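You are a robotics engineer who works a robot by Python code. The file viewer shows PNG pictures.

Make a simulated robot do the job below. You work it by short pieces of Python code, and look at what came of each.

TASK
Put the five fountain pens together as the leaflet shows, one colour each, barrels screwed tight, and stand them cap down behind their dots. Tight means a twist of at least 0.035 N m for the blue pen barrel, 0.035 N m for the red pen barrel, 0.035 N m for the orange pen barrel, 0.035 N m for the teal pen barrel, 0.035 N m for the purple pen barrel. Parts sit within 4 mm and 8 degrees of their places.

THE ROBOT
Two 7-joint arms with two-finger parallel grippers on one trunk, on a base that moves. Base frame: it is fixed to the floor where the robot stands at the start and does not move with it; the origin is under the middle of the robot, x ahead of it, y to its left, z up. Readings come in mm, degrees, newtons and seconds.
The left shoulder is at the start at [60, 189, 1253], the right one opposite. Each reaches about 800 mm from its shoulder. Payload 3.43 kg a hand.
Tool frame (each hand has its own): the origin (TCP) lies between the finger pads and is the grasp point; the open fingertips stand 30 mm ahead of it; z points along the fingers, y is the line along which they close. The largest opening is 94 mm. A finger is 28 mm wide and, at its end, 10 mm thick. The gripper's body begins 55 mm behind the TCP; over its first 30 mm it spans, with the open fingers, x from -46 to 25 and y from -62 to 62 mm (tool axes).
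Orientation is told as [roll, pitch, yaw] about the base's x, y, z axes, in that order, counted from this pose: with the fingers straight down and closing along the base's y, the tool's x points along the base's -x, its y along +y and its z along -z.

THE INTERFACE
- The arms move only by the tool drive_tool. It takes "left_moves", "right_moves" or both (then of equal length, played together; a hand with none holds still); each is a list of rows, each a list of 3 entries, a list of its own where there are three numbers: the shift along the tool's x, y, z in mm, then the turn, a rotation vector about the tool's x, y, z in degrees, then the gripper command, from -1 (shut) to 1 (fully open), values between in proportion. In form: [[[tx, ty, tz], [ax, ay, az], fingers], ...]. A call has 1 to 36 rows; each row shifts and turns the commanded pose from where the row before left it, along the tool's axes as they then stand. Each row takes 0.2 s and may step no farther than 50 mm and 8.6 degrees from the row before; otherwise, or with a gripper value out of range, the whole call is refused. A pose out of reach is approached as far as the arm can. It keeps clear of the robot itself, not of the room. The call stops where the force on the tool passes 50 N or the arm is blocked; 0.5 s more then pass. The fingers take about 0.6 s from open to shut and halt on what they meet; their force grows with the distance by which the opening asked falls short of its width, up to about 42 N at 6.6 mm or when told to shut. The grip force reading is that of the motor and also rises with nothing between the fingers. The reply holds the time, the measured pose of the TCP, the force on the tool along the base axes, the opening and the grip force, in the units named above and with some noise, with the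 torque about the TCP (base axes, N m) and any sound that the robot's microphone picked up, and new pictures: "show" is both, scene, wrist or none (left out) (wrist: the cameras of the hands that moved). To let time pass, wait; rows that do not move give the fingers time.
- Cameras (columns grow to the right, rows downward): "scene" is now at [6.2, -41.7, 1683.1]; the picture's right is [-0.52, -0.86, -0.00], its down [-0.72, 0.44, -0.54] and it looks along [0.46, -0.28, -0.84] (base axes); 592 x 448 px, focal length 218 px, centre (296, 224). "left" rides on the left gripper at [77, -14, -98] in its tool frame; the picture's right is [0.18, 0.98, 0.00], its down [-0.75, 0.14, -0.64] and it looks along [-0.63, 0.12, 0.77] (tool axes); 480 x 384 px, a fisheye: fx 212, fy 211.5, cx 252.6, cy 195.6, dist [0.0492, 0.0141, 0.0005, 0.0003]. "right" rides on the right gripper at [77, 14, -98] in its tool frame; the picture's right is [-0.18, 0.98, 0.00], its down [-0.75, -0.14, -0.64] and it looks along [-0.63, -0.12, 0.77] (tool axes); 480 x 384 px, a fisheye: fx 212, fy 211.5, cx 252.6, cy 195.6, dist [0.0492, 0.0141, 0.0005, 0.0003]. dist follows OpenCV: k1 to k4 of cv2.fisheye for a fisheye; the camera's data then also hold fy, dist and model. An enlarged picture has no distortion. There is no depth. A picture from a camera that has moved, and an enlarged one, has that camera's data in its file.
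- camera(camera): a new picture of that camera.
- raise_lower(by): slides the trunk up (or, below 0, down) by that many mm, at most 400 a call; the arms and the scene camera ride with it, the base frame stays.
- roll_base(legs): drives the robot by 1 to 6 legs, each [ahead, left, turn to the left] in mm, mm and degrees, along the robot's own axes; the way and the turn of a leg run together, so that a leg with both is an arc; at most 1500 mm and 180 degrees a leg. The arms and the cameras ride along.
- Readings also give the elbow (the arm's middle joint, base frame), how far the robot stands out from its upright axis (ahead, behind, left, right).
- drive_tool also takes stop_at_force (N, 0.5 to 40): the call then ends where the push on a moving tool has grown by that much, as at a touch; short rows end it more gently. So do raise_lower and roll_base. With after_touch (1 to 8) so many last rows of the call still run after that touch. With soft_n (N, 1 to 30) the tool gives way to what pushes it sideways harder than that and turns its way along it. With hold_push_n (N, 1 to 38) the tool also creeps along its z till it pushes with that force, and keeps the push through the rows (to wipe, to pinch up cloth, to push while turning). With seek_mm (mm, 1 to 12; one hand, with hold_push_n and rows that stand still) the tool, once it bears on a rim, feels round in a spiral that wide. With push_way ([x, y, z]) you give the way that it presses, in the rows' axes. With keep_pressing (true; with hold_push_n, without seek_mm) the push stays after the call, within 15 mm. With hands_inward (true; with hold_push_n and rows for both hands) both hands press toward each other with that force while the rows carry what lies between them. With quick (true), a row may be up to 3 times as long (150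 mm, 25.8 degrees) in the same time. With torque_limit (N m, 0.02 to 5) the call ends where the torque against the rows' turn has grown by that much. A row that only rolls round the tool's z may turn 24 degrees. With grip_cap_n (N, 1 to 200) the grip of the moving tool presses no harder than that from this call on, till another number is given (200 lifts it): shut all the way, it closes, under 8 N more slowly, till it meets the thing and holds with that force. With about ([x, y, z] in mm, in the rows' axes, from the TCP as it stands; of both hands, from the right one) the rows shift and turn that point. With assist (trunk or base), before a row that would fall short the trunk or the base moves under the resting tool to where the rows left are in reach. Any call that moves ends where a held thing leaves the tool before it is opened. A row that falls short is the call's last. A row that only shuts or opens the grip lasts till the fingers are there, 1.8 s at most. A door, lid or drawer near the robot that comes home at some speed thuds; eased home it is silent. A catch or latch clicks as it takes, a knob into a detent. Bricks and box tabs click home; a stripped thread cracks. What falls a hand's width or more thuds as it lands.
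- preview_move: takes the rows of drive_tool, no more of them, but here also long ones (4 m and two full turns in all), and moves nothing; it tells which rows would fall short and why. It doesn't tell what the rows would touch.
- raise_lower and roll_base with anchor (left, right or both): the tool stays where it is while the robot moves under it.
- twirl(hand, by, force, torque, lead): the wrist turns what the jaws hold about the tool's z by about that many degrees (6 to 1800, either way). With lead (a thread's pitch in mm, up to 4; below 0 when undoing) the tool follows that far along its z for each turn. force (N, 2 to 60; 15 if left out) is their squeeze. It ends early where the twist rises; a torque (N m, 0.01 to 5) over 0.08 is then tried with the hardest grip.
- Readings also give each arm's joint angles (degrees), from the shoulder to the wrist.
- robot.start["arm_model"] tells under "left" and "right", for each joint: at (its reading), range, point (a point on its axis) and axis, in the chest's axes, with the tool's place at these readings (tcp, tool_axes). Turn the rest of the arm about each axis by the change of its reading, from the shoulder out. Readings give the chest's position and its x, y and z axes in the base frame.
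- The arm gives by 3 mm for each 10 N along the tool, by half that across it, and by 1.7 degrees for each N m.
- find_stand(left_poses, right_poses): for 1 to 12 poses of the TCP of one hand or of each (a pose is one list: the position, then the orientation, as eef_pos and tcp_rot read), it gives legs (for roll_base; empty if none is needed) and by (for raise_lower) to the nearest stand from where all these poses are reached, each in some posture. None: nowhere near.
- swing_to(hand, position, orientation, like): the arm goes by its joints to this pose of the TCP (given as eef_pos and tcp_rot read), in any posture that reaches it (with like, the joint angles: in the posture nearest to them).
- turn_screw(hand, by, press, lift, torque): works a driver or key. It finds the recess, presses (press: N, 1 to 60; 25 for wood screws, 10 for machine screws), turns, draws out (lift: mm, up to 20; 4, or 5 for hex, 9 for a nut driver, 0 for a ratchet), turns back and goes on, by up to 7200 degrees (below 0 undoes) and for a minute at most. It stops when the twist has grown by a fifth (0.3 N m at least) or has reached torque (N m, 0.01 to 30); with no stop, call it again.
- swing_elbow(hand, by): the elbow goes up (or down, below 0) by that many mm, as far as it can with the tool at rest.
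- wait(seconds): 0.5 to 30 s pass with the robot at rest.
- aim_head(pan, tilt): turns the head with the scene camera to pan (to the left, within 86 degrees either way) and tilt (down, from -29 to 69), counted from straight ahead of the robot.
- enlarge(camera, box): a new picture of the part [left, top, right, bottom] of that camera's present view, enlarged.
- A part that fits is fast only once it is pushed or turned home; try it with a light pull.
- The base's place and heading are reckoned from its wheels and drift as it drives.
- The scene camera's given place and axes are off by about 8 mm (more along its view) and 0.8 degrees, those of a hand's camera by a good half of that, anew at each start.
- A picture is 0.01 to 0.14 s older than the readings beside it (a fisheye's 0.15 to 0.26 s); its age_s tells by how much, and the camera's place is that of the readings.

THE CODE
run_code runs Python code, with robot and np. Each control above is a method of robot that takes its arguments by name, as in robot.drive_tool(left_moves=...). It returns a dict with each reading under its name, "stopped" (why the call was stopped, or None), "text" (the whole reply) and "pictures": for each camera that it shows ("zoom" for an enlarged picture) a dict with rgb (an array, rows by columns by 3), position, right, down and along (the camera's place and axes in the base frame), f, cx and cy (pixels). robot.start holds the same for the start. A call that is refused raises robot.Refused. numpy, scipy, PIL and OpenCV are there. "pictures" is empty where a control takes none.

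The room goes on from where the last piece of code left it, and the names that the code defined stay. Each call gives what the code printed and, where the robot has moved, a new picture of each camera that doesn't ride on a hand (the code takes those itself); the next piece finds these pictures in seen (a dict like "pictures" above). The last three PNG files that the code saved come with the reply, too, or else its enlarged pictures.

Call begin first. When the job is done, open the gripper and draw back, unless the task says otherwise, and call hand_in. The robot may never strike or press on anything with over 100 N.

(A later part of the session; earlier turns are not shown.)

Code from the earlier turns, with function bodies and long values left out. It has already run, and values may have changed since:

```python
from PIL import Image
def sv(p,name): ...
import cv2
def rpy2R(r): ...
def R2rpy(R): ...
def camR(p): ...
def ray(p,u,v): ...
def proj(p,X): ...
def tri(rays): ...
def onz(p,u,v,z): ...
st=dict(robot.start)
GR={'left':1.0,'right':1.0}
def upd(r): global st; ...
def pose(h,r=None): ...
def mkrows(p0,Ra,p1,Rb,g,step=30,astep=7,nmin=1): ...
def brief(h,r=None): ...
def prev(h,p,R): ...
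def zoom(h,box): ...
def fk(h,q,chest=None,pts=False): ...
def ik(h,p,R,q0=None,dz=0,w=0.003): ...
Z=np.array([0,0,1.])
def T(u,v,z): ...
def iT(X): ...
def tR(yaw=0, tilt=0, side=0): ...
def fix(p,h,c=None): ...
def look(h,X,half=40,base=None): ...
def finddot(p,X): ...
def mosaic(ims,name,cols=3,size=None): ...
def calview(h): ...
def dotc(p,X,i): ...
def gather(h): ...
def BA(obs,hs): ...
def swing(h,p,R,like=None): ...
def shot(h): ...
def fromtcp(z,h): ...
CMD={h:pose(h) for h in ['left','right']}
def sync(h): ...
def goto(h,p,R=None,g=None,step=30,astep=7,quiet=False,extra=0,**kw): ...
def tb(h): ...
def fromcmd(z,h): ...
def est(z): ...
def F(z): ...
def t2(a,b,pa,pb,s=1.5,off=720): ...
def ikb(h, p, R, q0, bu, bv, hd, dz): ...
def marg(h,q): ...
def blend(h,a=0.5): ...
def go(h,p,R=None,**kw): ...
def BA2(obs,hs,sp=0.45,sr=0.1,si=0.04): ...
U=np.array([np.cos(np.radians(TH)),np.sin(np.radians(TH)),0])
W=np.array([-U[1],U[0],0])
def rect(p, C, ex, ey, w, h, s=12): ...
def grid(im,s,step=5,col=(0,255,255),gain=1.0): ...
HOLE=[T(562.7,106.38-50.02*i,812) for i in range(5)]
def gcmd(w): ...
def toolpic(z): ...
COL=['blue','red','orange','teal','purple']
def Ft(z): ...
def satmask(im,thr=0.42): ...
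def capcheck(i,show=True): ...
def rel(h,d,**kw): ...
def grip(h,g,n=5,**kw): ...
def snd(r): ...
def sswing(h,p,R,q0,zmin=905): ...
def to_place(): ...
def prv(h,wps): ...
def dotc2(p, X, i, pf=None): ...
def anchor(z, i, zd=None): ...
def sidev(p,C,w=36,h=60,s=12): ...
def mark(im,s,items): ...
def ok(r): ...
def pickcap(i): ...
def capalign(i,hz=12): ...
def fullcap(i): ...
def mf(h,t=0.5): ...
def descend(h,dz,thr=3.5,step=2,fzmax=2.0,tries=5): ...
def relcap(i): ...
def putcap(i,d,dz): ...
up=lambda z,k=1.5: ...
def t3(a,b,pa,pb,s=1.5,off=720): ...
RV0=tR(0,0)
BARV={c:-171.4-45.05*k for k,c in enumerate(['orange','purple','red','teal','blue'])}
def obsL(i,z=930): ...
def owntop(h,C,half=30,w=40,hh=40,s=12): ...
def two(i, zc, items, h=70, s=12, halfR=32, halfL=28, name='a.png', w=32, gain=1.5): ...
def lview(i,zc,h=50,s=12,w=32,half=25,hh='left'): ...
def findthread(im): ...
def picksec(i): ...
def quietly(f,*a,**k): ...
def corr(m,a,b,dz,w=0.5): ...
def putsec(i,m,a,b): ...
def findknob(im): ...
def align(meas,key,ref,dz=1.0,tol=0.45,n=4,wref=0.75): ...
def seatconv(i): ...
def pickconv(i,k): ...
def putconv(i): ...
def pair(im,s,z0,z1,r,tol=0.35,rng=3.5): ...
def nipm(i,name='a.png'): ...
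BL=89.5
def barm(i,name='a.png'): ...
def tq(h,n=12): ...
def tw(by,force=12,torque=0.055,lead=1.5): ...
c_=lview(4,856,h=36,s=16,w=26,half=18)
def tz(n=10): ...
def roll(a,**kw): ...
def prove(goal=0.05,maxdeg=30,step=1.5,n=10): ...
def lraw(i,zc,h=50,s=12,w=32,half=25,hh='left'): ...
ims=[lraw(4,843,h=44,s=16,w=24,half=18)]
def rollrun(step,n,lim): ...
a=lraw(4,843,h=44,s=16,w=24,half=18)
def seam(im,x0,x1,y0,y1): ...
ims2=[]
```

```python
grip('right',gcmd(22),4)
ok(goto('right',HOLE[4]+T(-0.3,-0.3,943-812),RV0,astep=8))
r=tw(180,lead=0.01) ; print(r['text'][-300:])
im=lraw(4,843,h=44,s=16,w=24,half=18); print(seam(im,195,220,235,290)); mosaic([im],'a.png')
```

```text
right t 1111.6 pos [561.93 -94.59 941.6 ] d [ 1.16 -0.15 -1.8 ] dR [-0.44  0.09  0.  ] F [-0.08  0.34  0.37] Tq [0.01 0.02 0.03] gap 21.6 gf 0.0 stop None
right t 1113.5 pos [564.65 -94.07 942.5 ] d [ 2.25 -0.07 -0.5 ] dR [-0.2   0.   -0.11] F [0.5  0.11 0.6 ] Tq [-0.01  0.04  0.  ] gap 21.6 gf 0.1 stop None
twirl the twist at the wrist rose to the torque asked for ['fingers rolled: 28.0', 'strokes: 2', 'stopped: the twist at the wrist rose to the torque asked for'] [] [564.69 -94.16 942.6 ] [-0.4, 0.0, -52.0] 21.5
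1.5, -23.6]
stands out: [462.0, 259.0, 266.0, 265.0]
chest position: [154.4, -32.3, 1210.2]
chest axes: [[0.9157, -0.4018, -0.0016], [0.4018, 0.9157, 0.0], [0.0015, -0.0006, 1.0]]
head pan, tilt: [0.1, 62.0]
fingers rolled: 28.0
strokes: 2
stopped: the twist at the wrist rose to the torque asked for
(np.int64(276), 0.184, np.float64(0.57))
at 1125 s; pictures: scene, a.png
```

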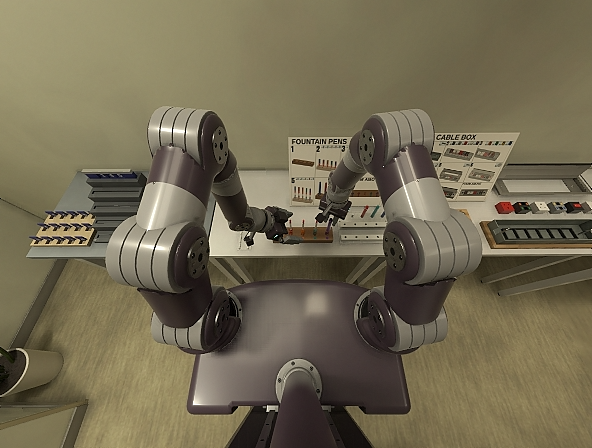

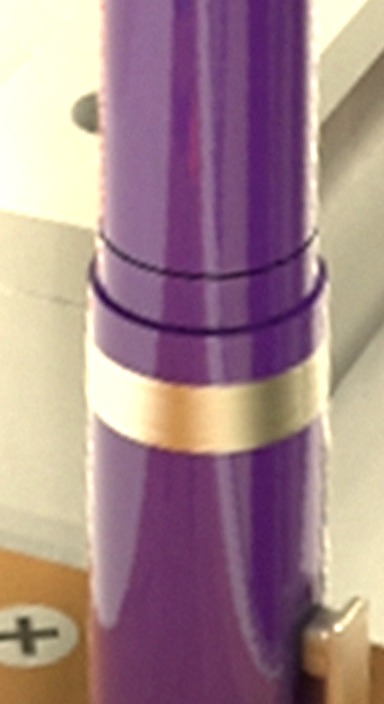

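```python
GR['right']=gcmd(22)
def recentre(i,yaw=30,z=943,off=(-0.6,-0.2)):
    quietly(grip,'right',gcmd(22),4)
    ok(goto('right',HOLE[i]+T(off[0],off[1],z-812),tR(yaw,0),astep=8,quiet=True))
    blend('right',0.5); ok(goto('right',HOLE[i]+T(off[0],off[1],z-812),tR(yaw,0),quiet=True))
for step in (2,3,4,6):
    recentre(4)
    quietly(grip,'right',-1,5,grip_cap_n=15)
    print('step',step,'gf',st['right_finger_force'],st['right_finger_gap'],iT(st['right_mean force']),iT(pose('right')[0]-HOLE[4]))
    r=rollrun(step,int(48/step),0.04)
    print('   after',[upd(robot.wait(seconds=0.5))['right_ft_torque'][2] for k in range(6)])
    if r['stopped']: break
```

```text
step 2 gf 12.3 13.1 [ 0.02 -0.23  0.02] [  0.04   0.   130.7 ]
rolled 47.8 None [-0.01, 0.01, 0.01] [-0.5, 0.1, -0.5]
   after [0.0, 0.01, 0.02, -0.01, 0.04, 0.04]
step 3 gf 13.7 12.8 [0.13 0.23 0.16] [  0.25  -0.23 131.4 ]
rolled 6.6 stopped in row 4 (right hand): the torque grew by the amount asked; the commanded pose is now the measured one [0.0, 0.0, 0.02] [-0.7, -0.4, -0.4]
   after [0.0, 0.02, 0.02, 0.02, -0.01, 0.04]
at 1151 s; pictures: scene
```

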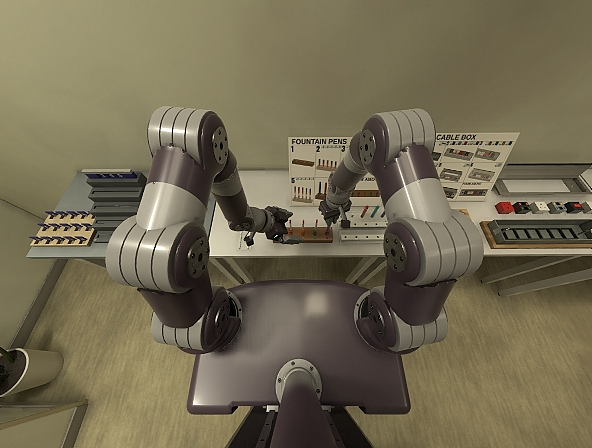

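```python
def probe(i,step,lim,deg=45,cap=15):
    recentre(i)
    quietly(grip,'right',-1,5,grip_cap_n=cap)
    print('step',step,'lim',lim,end=' ')
    y0=st['right_tcp_rot'][2]
    r=upd(robot.drive_tool(right_moves=[[[0,0,0],[0,0,float(step)],-1.0]]*int(deg/step),torque_limit=lim)); sync('right'); snd(r)
    print('rolled',round(y0-r['right_tcp_rot'][2],1),'STOP' if r['stopped'] else 'no stop',r['right_ft_torque'])
    return bool(r['stopped'])
for step,lim in [(2,0.02),(2,0.03),(3,0.04),(3,0.05),(3,0.06),(4,0.05),(4,0.06)]:
    probe(4,step,lim)
```

```text
step 2 lim 0.02 rolled 3.1 STOP [-0.02, 0.0, 0.03]
step 2 lim 0.03 rolled 5.6 STOP [0.01, -0.03, 0.0]
step 3 lim 0.04 rolled 7.2 STOP [-0.04, -0.06, -0.01]
step 3 lim 0.05 rolled 41.2 STOP [0.01, -0.03, 0.02]
step 3 lim 0.06 rolled 44.6 no stop [-0.03, -0.02, 0.06]
step 4 lim 0.05 rolled 20.3 STOP [0.02, 0.04, -0.03]
step 4 lim 0.06 rolled 10.5 STOP [0.01, -0.04, 0.03]
at 1198 s; pictures: scene
```

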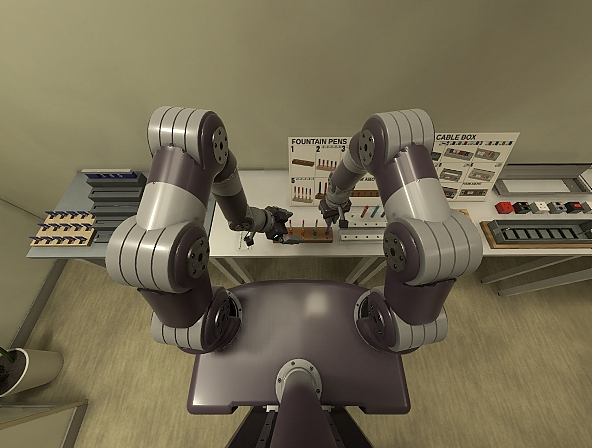

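```python
from scipy.ndimage import map_coordinates
def topface(i,ztop=936.7):
    quietly(grip,'right',gcmd(30),3)
    ok(goto('right',HOLE[i]+T(0,0,972-812),RV0,astep=8,quiet=True))
    b=shot('right'); C=HOLE[i]+(ztop-812)*Z; z=look('right',C,16,b); s=40
    im=rect(F(z),C,-W,U,18,18,s); g=cv2.GaussianBlur(im.astype(np.float32),(0,0),1.5)
    gm=np.sqrt((np.gradient(g,axis=0)**2+np.gradient(g,axis=1)**2).sum(2))
    th=np.radians(np.arange(0,360,1.)); best=(0,)
    for cx in np.arange(260,460,3):
        for cy in np.arange(260,460,3):
            for R in (190,196,202):
                v=np.minimum(gm[(cy-R*np.sin(th[::4])).astype(int),(cx+R*np.cos(th[::4])).astype(int)],3).mean()
                if v>best[0]: best=(v,cx,cy,R)
    _,cx,cy,R=best; rs=np.arange(R-10,R+10,0.25)
    P=map_coordinates(gm,[cy-np.outer(np.sin(th),rs),cx+np.outer(np.cos(th),rs)],order=1)
    w=np.maximum(P-0.6*P.max(1,keepdims=True),0); rr=(w*rs).sum(1)/w.sum(1); wt=np.minimum(P.max(1),4)
    B=np.array([np.ones(360)]+[f(k*th) for k in range(1,6) for f in (np.cos,np.sin)]).T
    res=rr-B@np.linalg.lstsq(B*wt[:,None],rr*wt,rcond=None)[0]; res=np.clip(res,-3,3)
    H={n:(res*wt*np.exp(-1j*n*th)).sum()/wt.sum()*2/s for n in (12,14,16,18,20,24,28,32)}
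    print(best[1:],{n:(round(abs(v),3),round(float(-np.degrees(np.angle(v))/n),1)) for n,v in H.items()})
    return np.clip(im*2.,0,255).astype(np.uint8)
i1=topface(4)
probe(4,3,0.08,deg=9)
i2=topface(4)
mosaic([i1,i2],'a.png')
```

```text
(np.int64(362), np.int64(458), 196) {12: (np.float64(0.002), 13.4), 14: (np.float64(0.005), 2.9), 16: (np.float64(0.003), 1.6), 18: (np.float64(0.003), 0.5), 20: (np.float64(0.006), -4.0), 24: (np.float64(0.002), 6.9), 28: (np.float64(0.011), -3.4), 32: (np.float64(0.001), -2.8)}
step 3 lim 0.08 rolled 9.2 no stop [-0.03, -0.04, 0.03]
(np.int64(359), np.int64(389), 196) {12: (np.float64(0.006), -9.8), 14: (np.float64(0.008), 12.2), 16: (np.float64(0.003), -6.8), 18: (np.float64(0.007), 9.4), 20: (np.float64(0.001), -6.0), 24: (np.float64(0.005), 6.8), 28: (np.float64(0.007), 4.9), 32: (np.float64(0.001), 2.7)}
at 1210 s; pictures: scene, a.png
```

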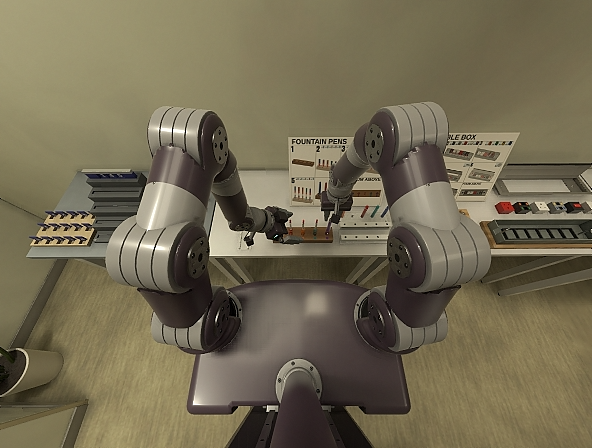

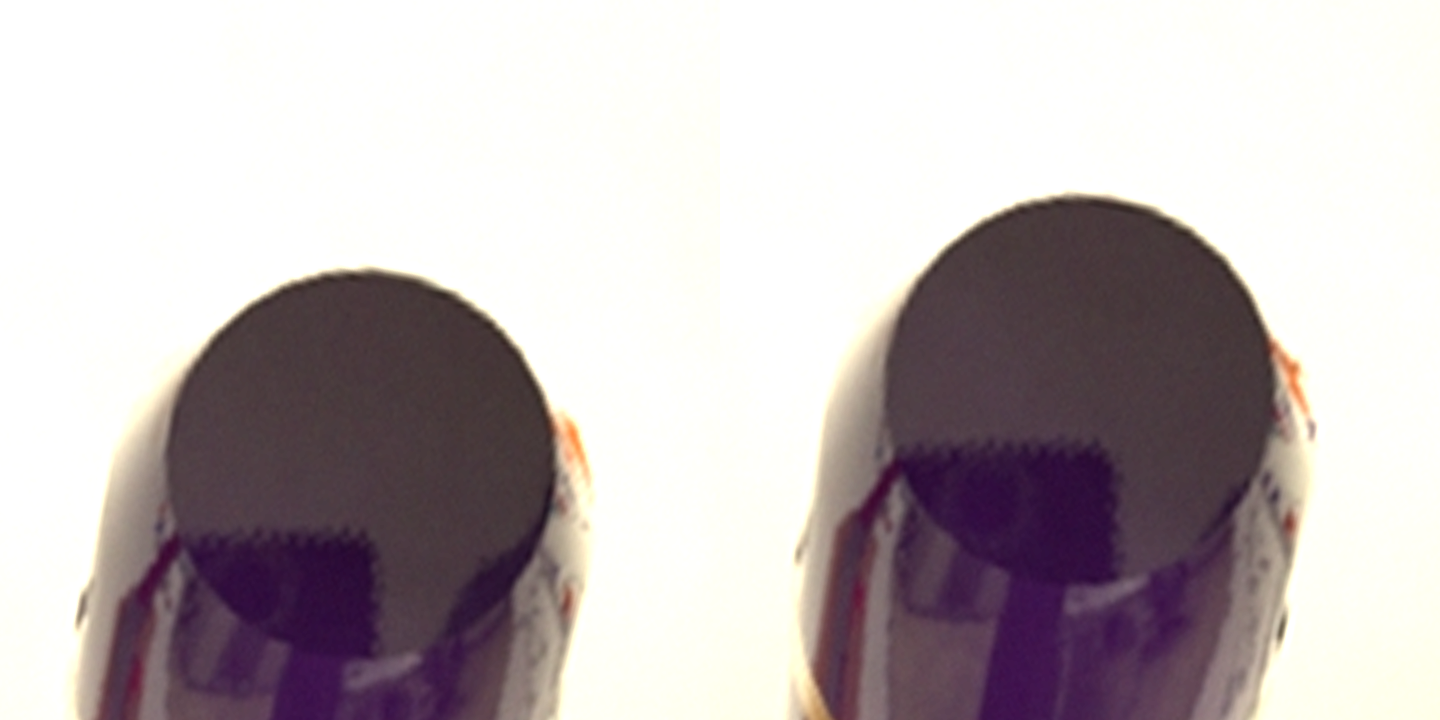

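```python
def finish(i):
    s1=probe(i,4,0.085,deg=48)
    s2=probe(i,3.5,0.04,deg=28)     # must stop: shows that the twist passes 0.04
    assert s2
    recentre(i,0)
    quietly(grip,'right',-1,5,grip_cap_n=15)
    a=lview(i,850,h=40)
    r=rel('right',(0,0,4),step=1.5,stop_at_force=4,quiet=True); snd(r)
    b_=lview(i,850,h=40)
    r=quietly(rel,'right',(0,0,-8),step=1,stop_at_force=3); snd(r); print('down',iT(pose('right')[0]))
    quietly(grip,'right',gcmd(28),5)
    ok(rel('right',(0,0,45),step=8,quiet=True))
    c_=lview(i,850,h=40); d_=lview(i,878,h=135,s=480/135,half=55)
    print('seam',seam(c_,185,215,230,285))
    mosaic([a,b_,c_,d_],'b.png',4)
finish(4)
```

```text
step 4 lim 0.085 rolled 47.5 no stop [-0.06, 0.01, 0.03]
step 3.5 lim 0.04 rolled 8.5 STOP [-0.01, -0.01, 0.0]
down [562.52 -95.21 943.6 ]
seam (np.int64(265), 0.134, np.float64(0.55))
at 1238 s; pictures: scene, b.png
```

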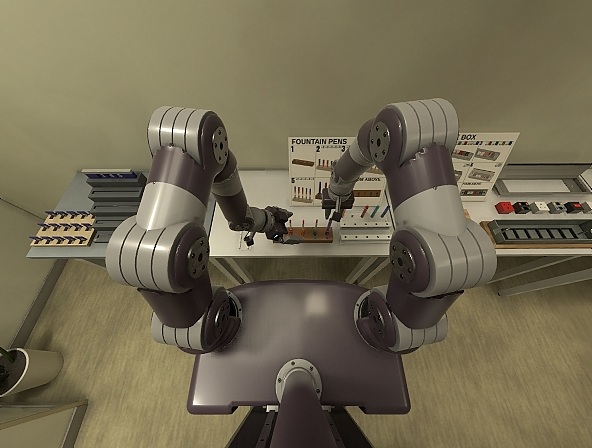

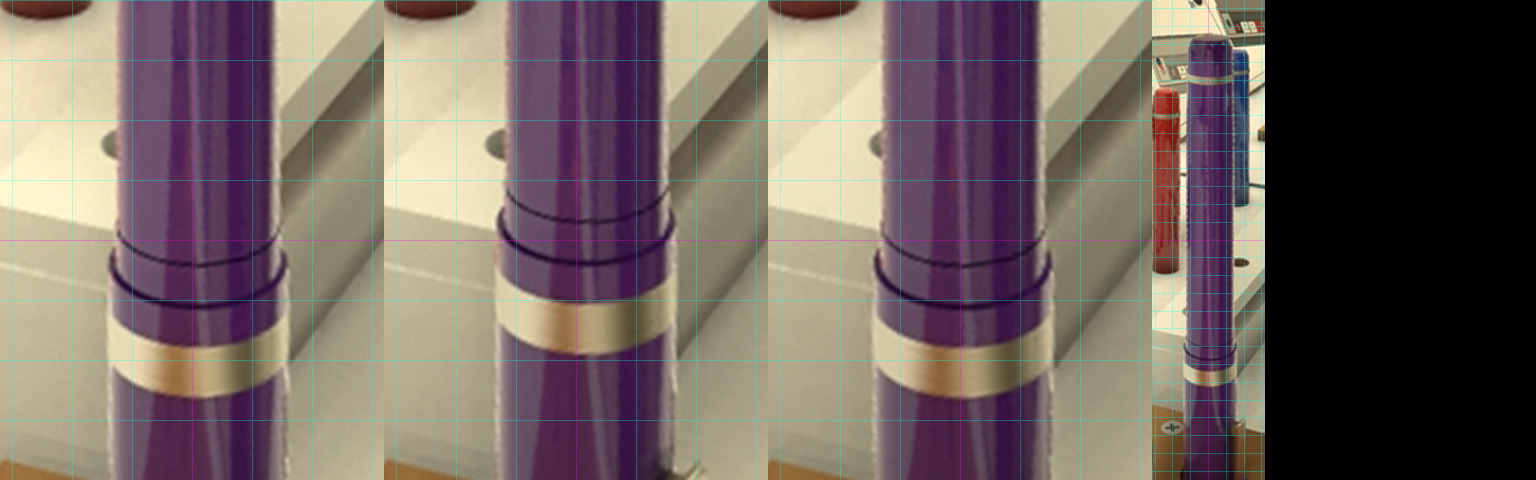

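```python
def findtop(im,s=12,r=4.9):
    g=np.log(cv2.GaussianBlur(im.astype(np.float32),(0,0),1.0)+10); gm=np.sqrt((np.gradient(g,axis=0)**2+np.gradient(g,axis=1)**2).sum(2))
    th=np.radians(np.arange(-30,211,4.)); best=(0,); H=im.shape[0]
    for cx in np.arange(H/2-42,H/2+42,1):
        for cy in np.arange(H/2-42,H/2+42,1):
            v=np.minimum(gm[np.round(cy-r*s*np.sin(th)).astype(int),np.round(cx+r*s*np.cos(th)).astype(int)],0.12).mean()
            if v>best[0]: best=(v,cx,cy)
    return np.array([-(best[2]-(H/2-.5))/s,-(best[1]-(H/2-.5))/s]),best
def knobm(i,name='a.png'):
    return quietly(two,i,938,[('knob',911,917,3.25,2.5,2.5),('bar',936,944,6.6,3,3)],h=64,s=11,w=28,halfR=32,halfL=36,name=name)
def pickbar(i):
    v=BARV[COL[i]]-0.2
    c=CMD['right'][0]; ok(go('right',[c[0],c[1],1000],RV0,quiet=True,g=gcmd(28)))
    obsL(i,980)
    ok(go('right',T(657.3,v,1000),RV0,quiet=True)); ok(go('right',T(657.3,v,935),RV0,quiet=True)); ok(go('right',T(657.3,v,909),RV0,quiet=True))
    b,z,p,C0,im=owntop('right',T(657.3,v,870)); d,bb=findtop(im); print('top',iT(C0)[:2]+d,d,bb)
    cv2.circle(im,(int(bb[1]),int(bb[2])),59,(255,255,0),1); Image.fromarray(im).save('c.png')
    assert abs(d).max()<3.2
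    tgt=iT(CMD['right'][0])[:2]+d
    ok(goto('right',T(tgt[0],tgt[1],873.5),RV0,step=5,stop_at_force=3,quiet=True))
    grip('right',-1,5,grip_cap_n=15); assert 12<st['right_finger_gap']<14
    ok(rel('right',(0,0,10),step=2,stop_at_force=6,quiet=True)); ok(rel('right',(0,0,30),step=5,stop_at_force=6,quiet=True))
    c=CMD['right'][0]; ok(go('right',[c[0],c[1],1000],RV0,quiet=True))
    ok(go('right',T(610,min(-170,v+30),1052),RV0,quiet=True))
    ok(go('right',HOLE[i]+(1052-812)*Z,RV0,quiet=True))
    ok(goto('right',HOLE[i]+(1022-812)*Z,RV0,step=6,stop_at_force=3))
    m=knobm(i); print('knob',m['knob'],'bar',m['bar']); return m
m=pickbar(3)
```

```text
obs [3.9, 23.4, 37.3, 120.6, -72.0, -42.6, -2.1]
top [ 657.33 -305.82] [-1.21 -0.46] (np.float32(0.1173154), np.float64(245.0), np.float64(254.0))
right t 1249.9 pos [ 656.85 -305.98  874.3 ] d [0.35 0.82 0.8 ] dR [ 0.   -0.1   0.09] F [-0.11 -0.08  0.04] Tq [ 0.02 -0.   -0.03] gap 12.9 gf 12.8 stop None
right t 1260.1 pos [ 562.72  -45.55 1023.2 ] d [ 0.02 -1.87  1.2 ] dR [0.1  0.1  0.09] F [-0.84  0.18  0.5 ] Tq [-0.01  0.03 -0.01] gap 12.9 gf 12.8 stop None
knob [1.02 0.21] bar [ 1.46 -1.58]
at 1261 s; pictures: scene, c.png, a.png
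```

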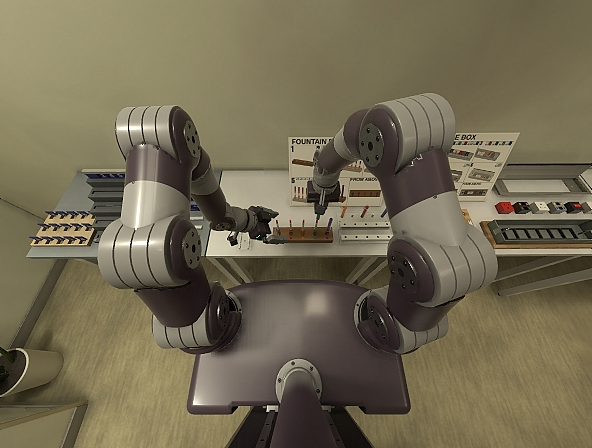

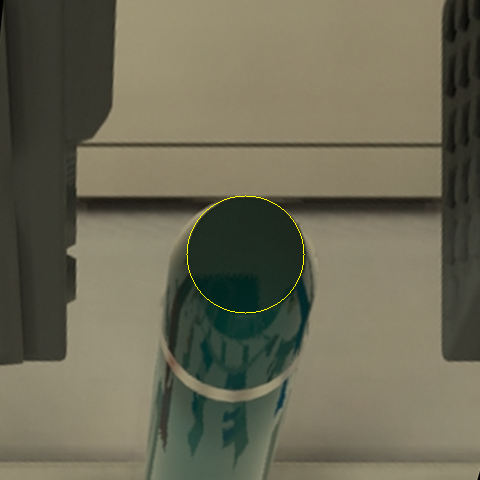

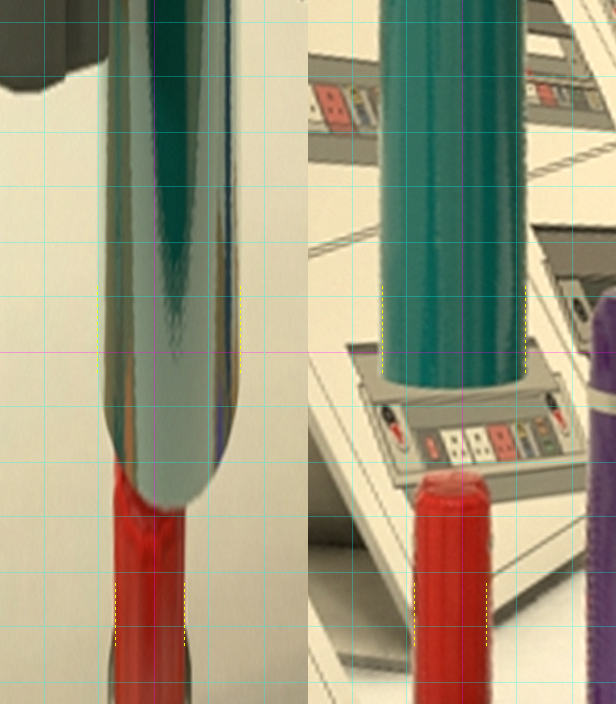

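```python
def setbar(i,m):
    d=m['bar']-0.75*m['knob']; assert np.hypot(*d)<3.5
    ok(rel('right',(-d[0],-d[1],-3),step=2,stop_at_force=3,quiet=True))
    assert descend('right',CMD['right'][0][2]-BL-866,thr=3,step=2.5)
    m=barm(i); d=m['bar']-0.75*m['cap']; print('cap',m['cap'],'bar',m['bar'],iT(pose('right')[0]-HOLE[i]))
    assert np.hypot(*d)<2
    ok(rel('right',(-0.8*d[0],-0.8*d[1],-3),step=1.5,stop_at_force=3,quiet=True))
    r=quietly(rel,'right',(0,0,-14),step=1,stop_at_force=2.5); snd(r); print('contact',r['bad'],mf('right'),iT(pose('right')[0]-HOLE[i]))
    a=lview(i,856,h=36,s=16,w=26,half=18); mosaic([a],'b.png'); return a
a=setbar(3,m)
```

```text
desc [561.43 -42.3  957.1 ] F [-0.02 -0.02 -0.08] 
cap [1.01 0.18] bar [1.34 0.93] [ -1.23   1.29 145.1 ]
contact True [-0.1   0.26 -0.33] [ -0.86   0.69 131.6 ]
at 1273 s; pictures: scene, a.png, b.png
```

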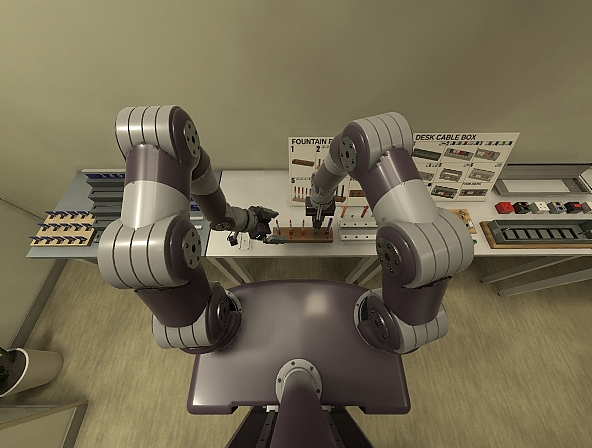

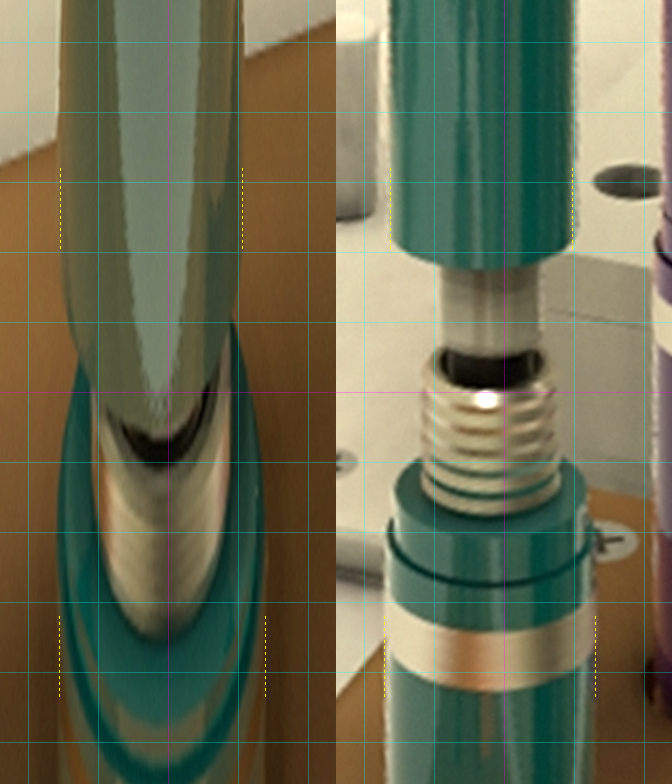

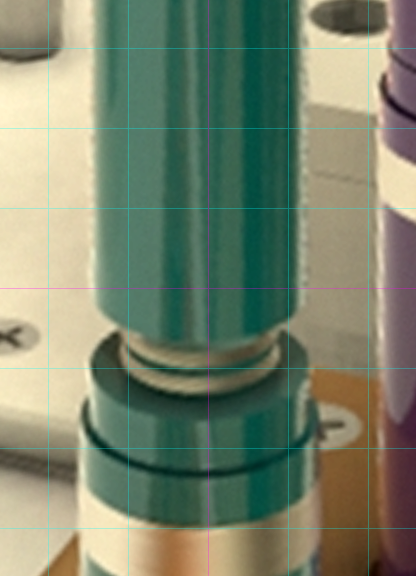

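```python
r=tw(1300)
c_=lview(3,856,h=36,s=16,w=26,half=18); print(seam(c_,195,220,395,440))
mosaic([a,c_],'a.png')
```

```text
twirl None ['fingers rolled: 1139.0', 'strokes: 9'] [] [561.12 -43.85 940.7 ] [-0.1, -0.3, -46.1] 21.4
(np.int64(418), 0.162, np.float64(0.57))
at 1345 s; pictures: scene, a.png
```

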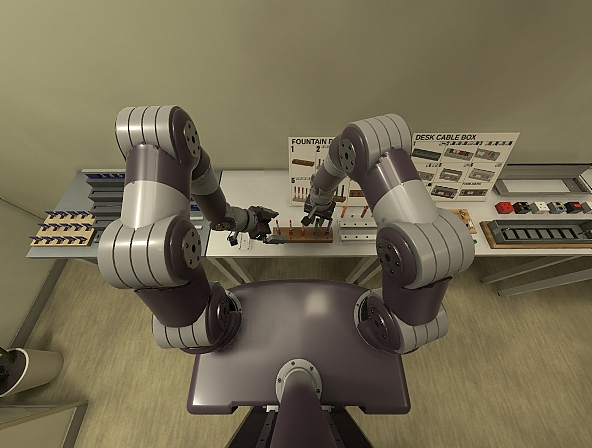

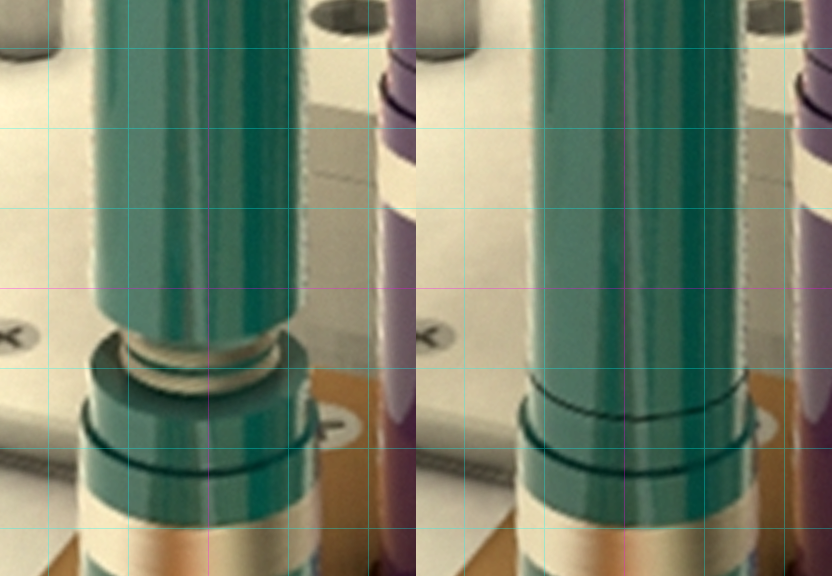

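```python
print(r['text'][-200:])
recentre(3,0)
r=tw(240,lead=0.01)
assert r['stopped']
finish(3)
```

```text
271.0]
chest position: [153.6, -30.5, 1210.8]
chest axes: [[0.9157, -0.4017, -0.0016], [0.4017, 0.9157, -0.0003], [0.0016, -0.0003, 1.0]]
head pan, tilt: [0.1, 62.0]
fingers rolled: 1139.0
strokes: 9
twirl the twist at the wrist rose to the torque asked for ['fingers rolled: 47.0', 'strokes: 2', 'stopped: the twist at the wrist rose to the torque asked for'] [] [562.33 -44.63 944.4 ] [-0.6, 0.2, -85.8] 21.4
step 4 lim 0.085 rolled 48.1 no stop [0.01, 0.01, 0.0]
step 3.5 lim 0.04 rolled 6.9 STOP [-0.04, -0.01, 0.03]
down [560.71 -43.91 941.8 ]
seam (np.int64(267), 0.142, np.float64(0.55))
at 1390 s; pictures: scene, b.png
```

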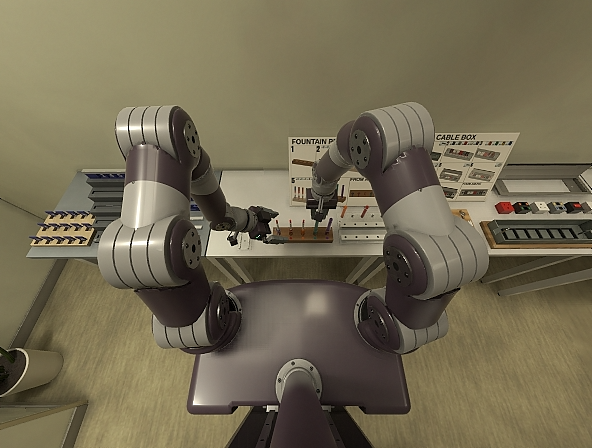

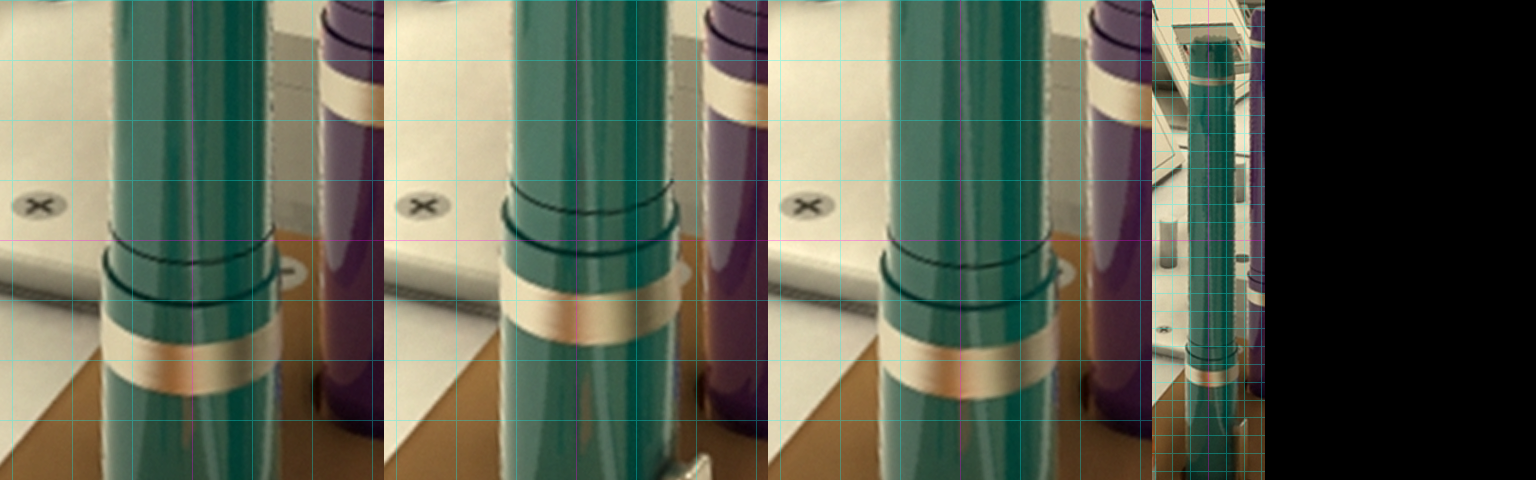

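```python
m=pickbar(2)
```

```text
obs [15.2, 25.2, 34.7, 120.9, -83.7, -42.3, -1.6]
top [ 657.17 -171.71] [-0.96 -0.29] (np.float32(0.11999999), np.float64(243.0), np.float64(251.0))
right t 1400.3 pos [ 655.48 -170.82  872.9 ] d [-1.05  1.01 -0.6 ] dR [-0.2   0.2   0.09] F [-0.03 -0.    0.04] Tq [-0.05 -0.01  0.01] gap 12.7 gf 13.0 stop None
right t 1409.4 pos [ 562.7     5.65 1021.5 ] d [-0.   -0.69 -0.5 ] dR [ 0.1  -0.1   0.09] F [0.42 0.29 0.  ] Tq [ 0.03 -0.02  0.02] gap 12.7 gf 12.0 stop None
knob [0.53 0.54] bar [ 2.41 -0.54]
at 1410 s; pictures: scene, c.png, a.png
```

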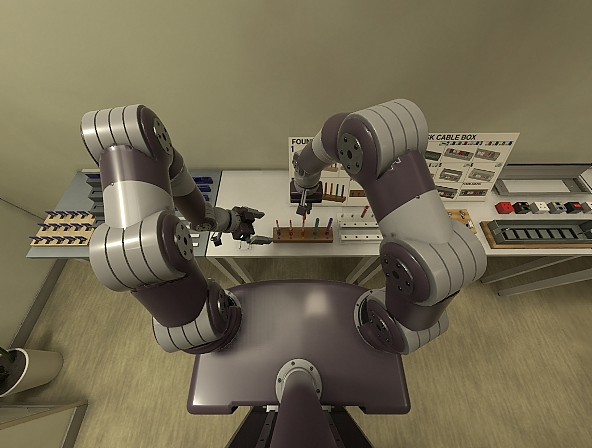

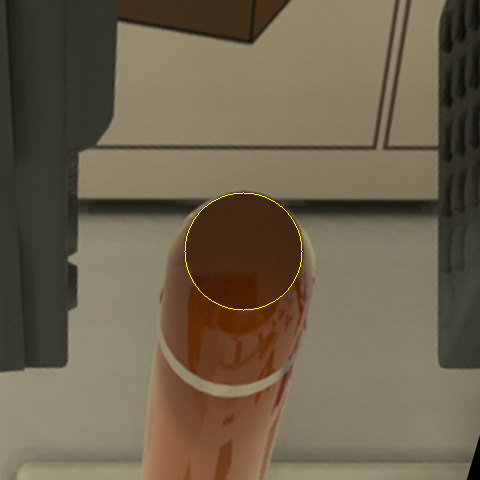

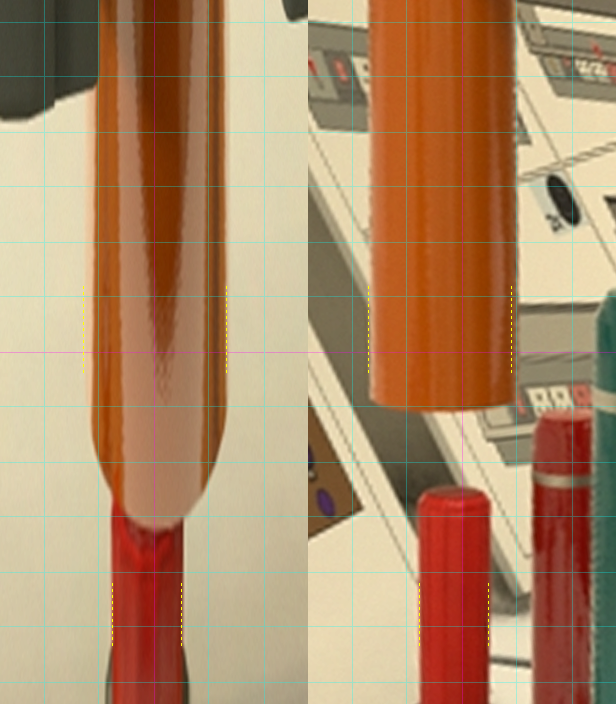

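```python
m['bar']=np.array([2.2,-0.85])
a=setbar(2,m)
def screw(i,a):
    assert 130<iT(pose('right')[0]-HOLE[i])[2]<134.5
    recentre(i,0,z=944)
    r=tw(720)
    b_=lview(i,856,h=36,s=16,w=26,half=18)
    assert not r['stopped']
    recentre(i,0,z=943)
    r=tw(600)
    c_=lview(i,856,h=36,s=16,w=26,half=18); print(seam(c_,195,220,395,440))
    mosaic([a,b_,c_],'b.png'); return r
r=screw(2,a)
```

```text
desc [559.32   6.15 956.5 ] F [0.06 0.01 0.24] 
cap [0.49 0.45] bar [-0.87  0.31] [ -3.38  -0.19 144.5 ]
contact True [-0.18 -0.16 -0.07] [ -0.92   0.43 135.9 ]
Traceback (most recent call last):
  File "code99", line 14, in <module>
    r=screw(2,a)
  File "code99", line 5, in screw
    assert 130<iT(pose('right')[0]-HOLE[i])[2]<134.5
           ^^^^^^^^^^^^^^^^^^^^^^^^^^^^^^^^^^^^^^^^^
AssertionError
at 1421 s; pictures: scene, a.png, b.png
```

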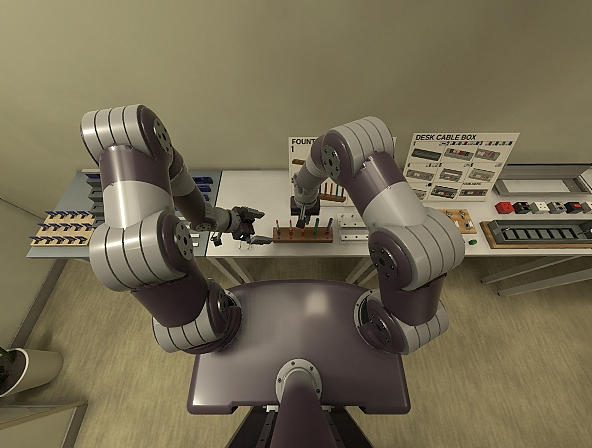

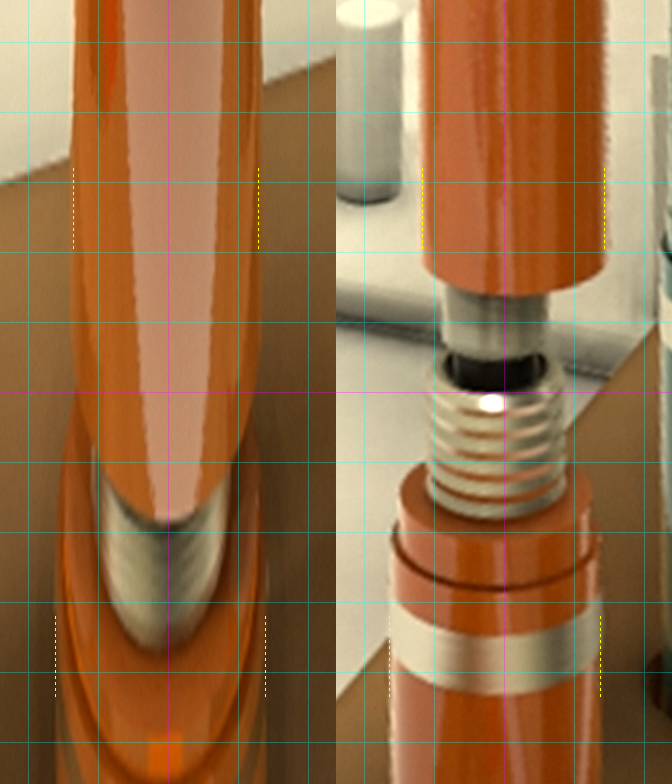

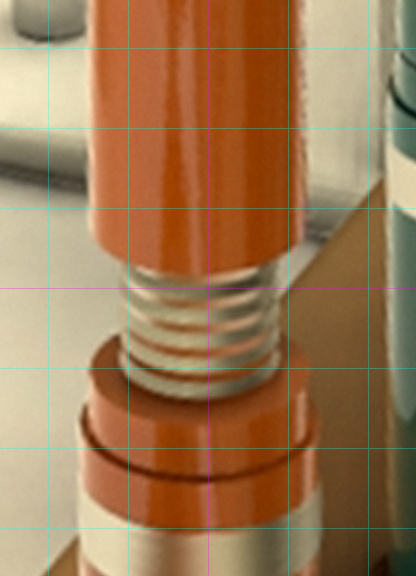

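```python
ok(rel('right',(0,0,5),step=2,quiet=True))
def barm2(i,name='a.png'):
    zt=CMD['right'][0][2]-BL
    return quietly(two,i,858,[('cap',836,842,7.45,2,2),('bar',zt+3,zt+9,6.65,2.5,2.5)],h=56,s=14,w=24,halfR=25,halfL=25,name=name)
m=align(lambda:barm2(2),'bar','cap',dz=0.7,tol=0.35,wref=1.0)
r=quietly(rel,'right',(0,0,-14),step=1,stop_at_force=2.5); snd(r); print('contact',r['bad'],mf('right'),iT(pose('right')[0]-HOLE[2]))
a=lview(2,856,h=36,s=16,w=26,half=18); mosaic([a],'b.png')
```

```text
align bar [0.54 0.13] cap [0.5  0.29] d [ 0.04 -0.16]
contact True [-0.17  0.22 -0.18] [ -2.83  -0.71 132.1 ]
at 1426 s; pictures: scene, a.png, b.png
```

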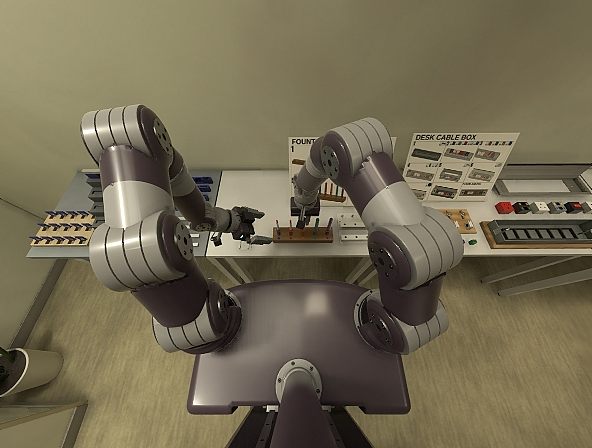

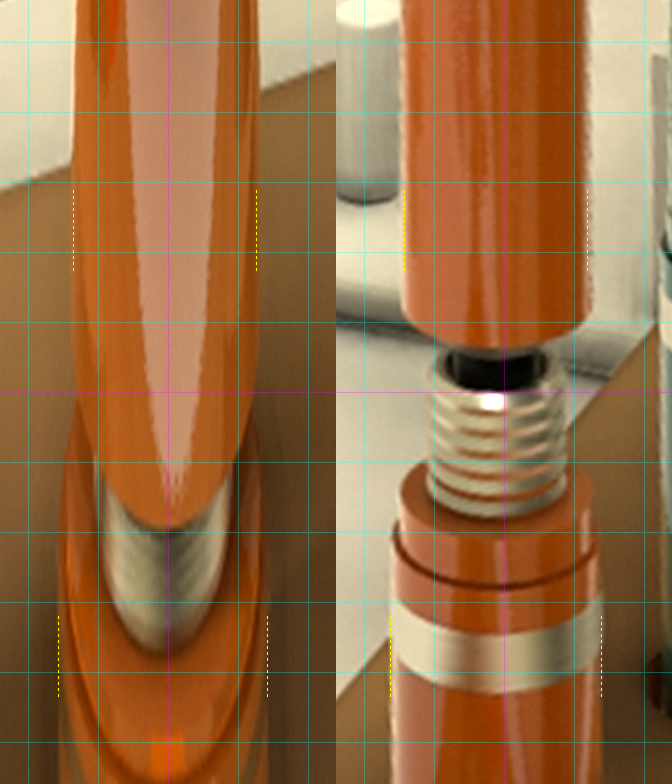

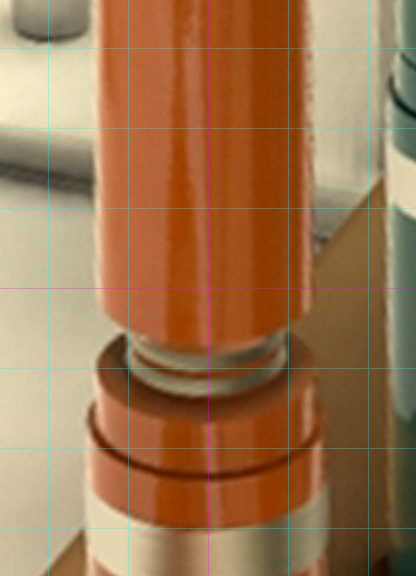

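```python
r=screw(2,a)
```

```text
twirl None ['fingers rolled: 720.0', 'strokes: 6'] [] [562.54   6.02 941.3 ] [-0.3, -0.6, -24.2] 22.0
twirl the twist at the wrist rose to the torque asked for ['fingers rolled: 386.0', 'strokes: 5', 'stopped: the twist at the wrist rose to the torque asked for'] [] [561.78   5.25 942.2 ] [0.0, 0.3, -2.7] 22.1
(np.int64(420), 0.167, np.float64(0.58))
at 1508 s; pictures: scene, b.png
```

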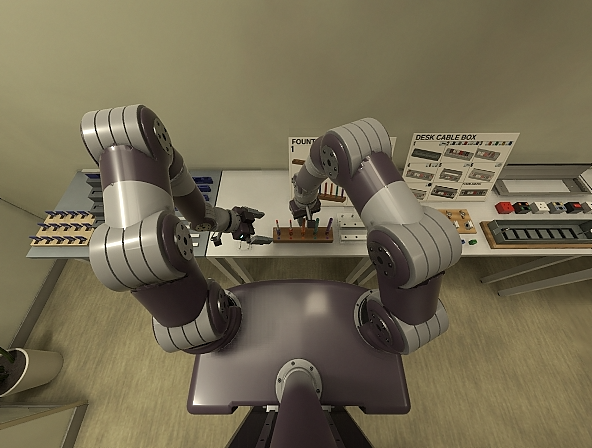

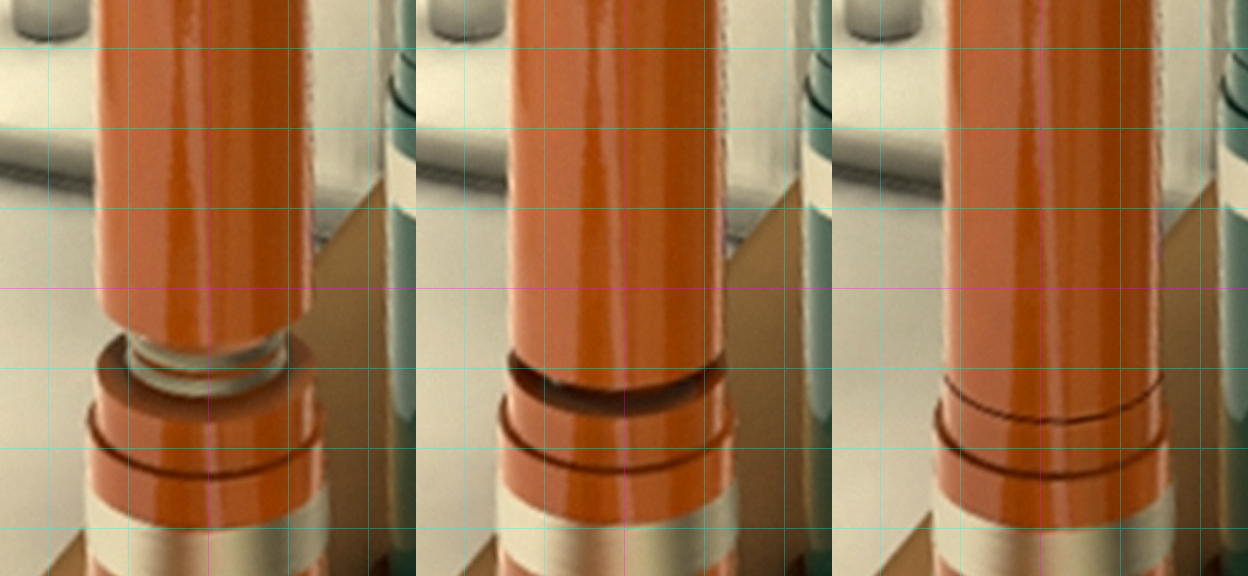

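```python
finish(2)
m=pickbar(1)
```

```text
step 4 lim 0.085 rolled 47.9 no stop [-0.05, 0.0, -0.02]
step 3.5 lim 0.04 rolled 5.5 STOP [-0.04, -0.02, 0.01]
down [560.6    5.72 941.9 ]
seam (np.int64(266), 0.131, np.float64(0.59))
obs [25.3, 28.3, 30.6, 119.6, -96.4, -42.4, 1.9]
top [ 657.98 -261.99] [0.79 1.46] (np.float32(0.11854495), np.float64(222.0), np.float64(230.0))
right t 1544.4 pos [ 658.76 -261.03  871.7 ] d [ 0.65 -0.29 -1.8 ] dR [0.2  0.   0.09] F [ 0.02 -0.43  0.15] Tq [-0.11 -0.02  0.01] gap 12.8 gf 11.8 stop None
right t 1553.7 pos [ 564.72   58.16 1021.9 ] d [ 2.02  1.8  -0.1 ] dR [-0.1   0.1  -0.21] F [0.69 0.41 0.  ] Tq [0.   0.   0.01] gap 12.8 gf 12.5 stop None
knob [ 0.5  -0.21] bar [1.49 1.16]
at 1554 s; pictures: scene, b.png, c.png, a.png
```

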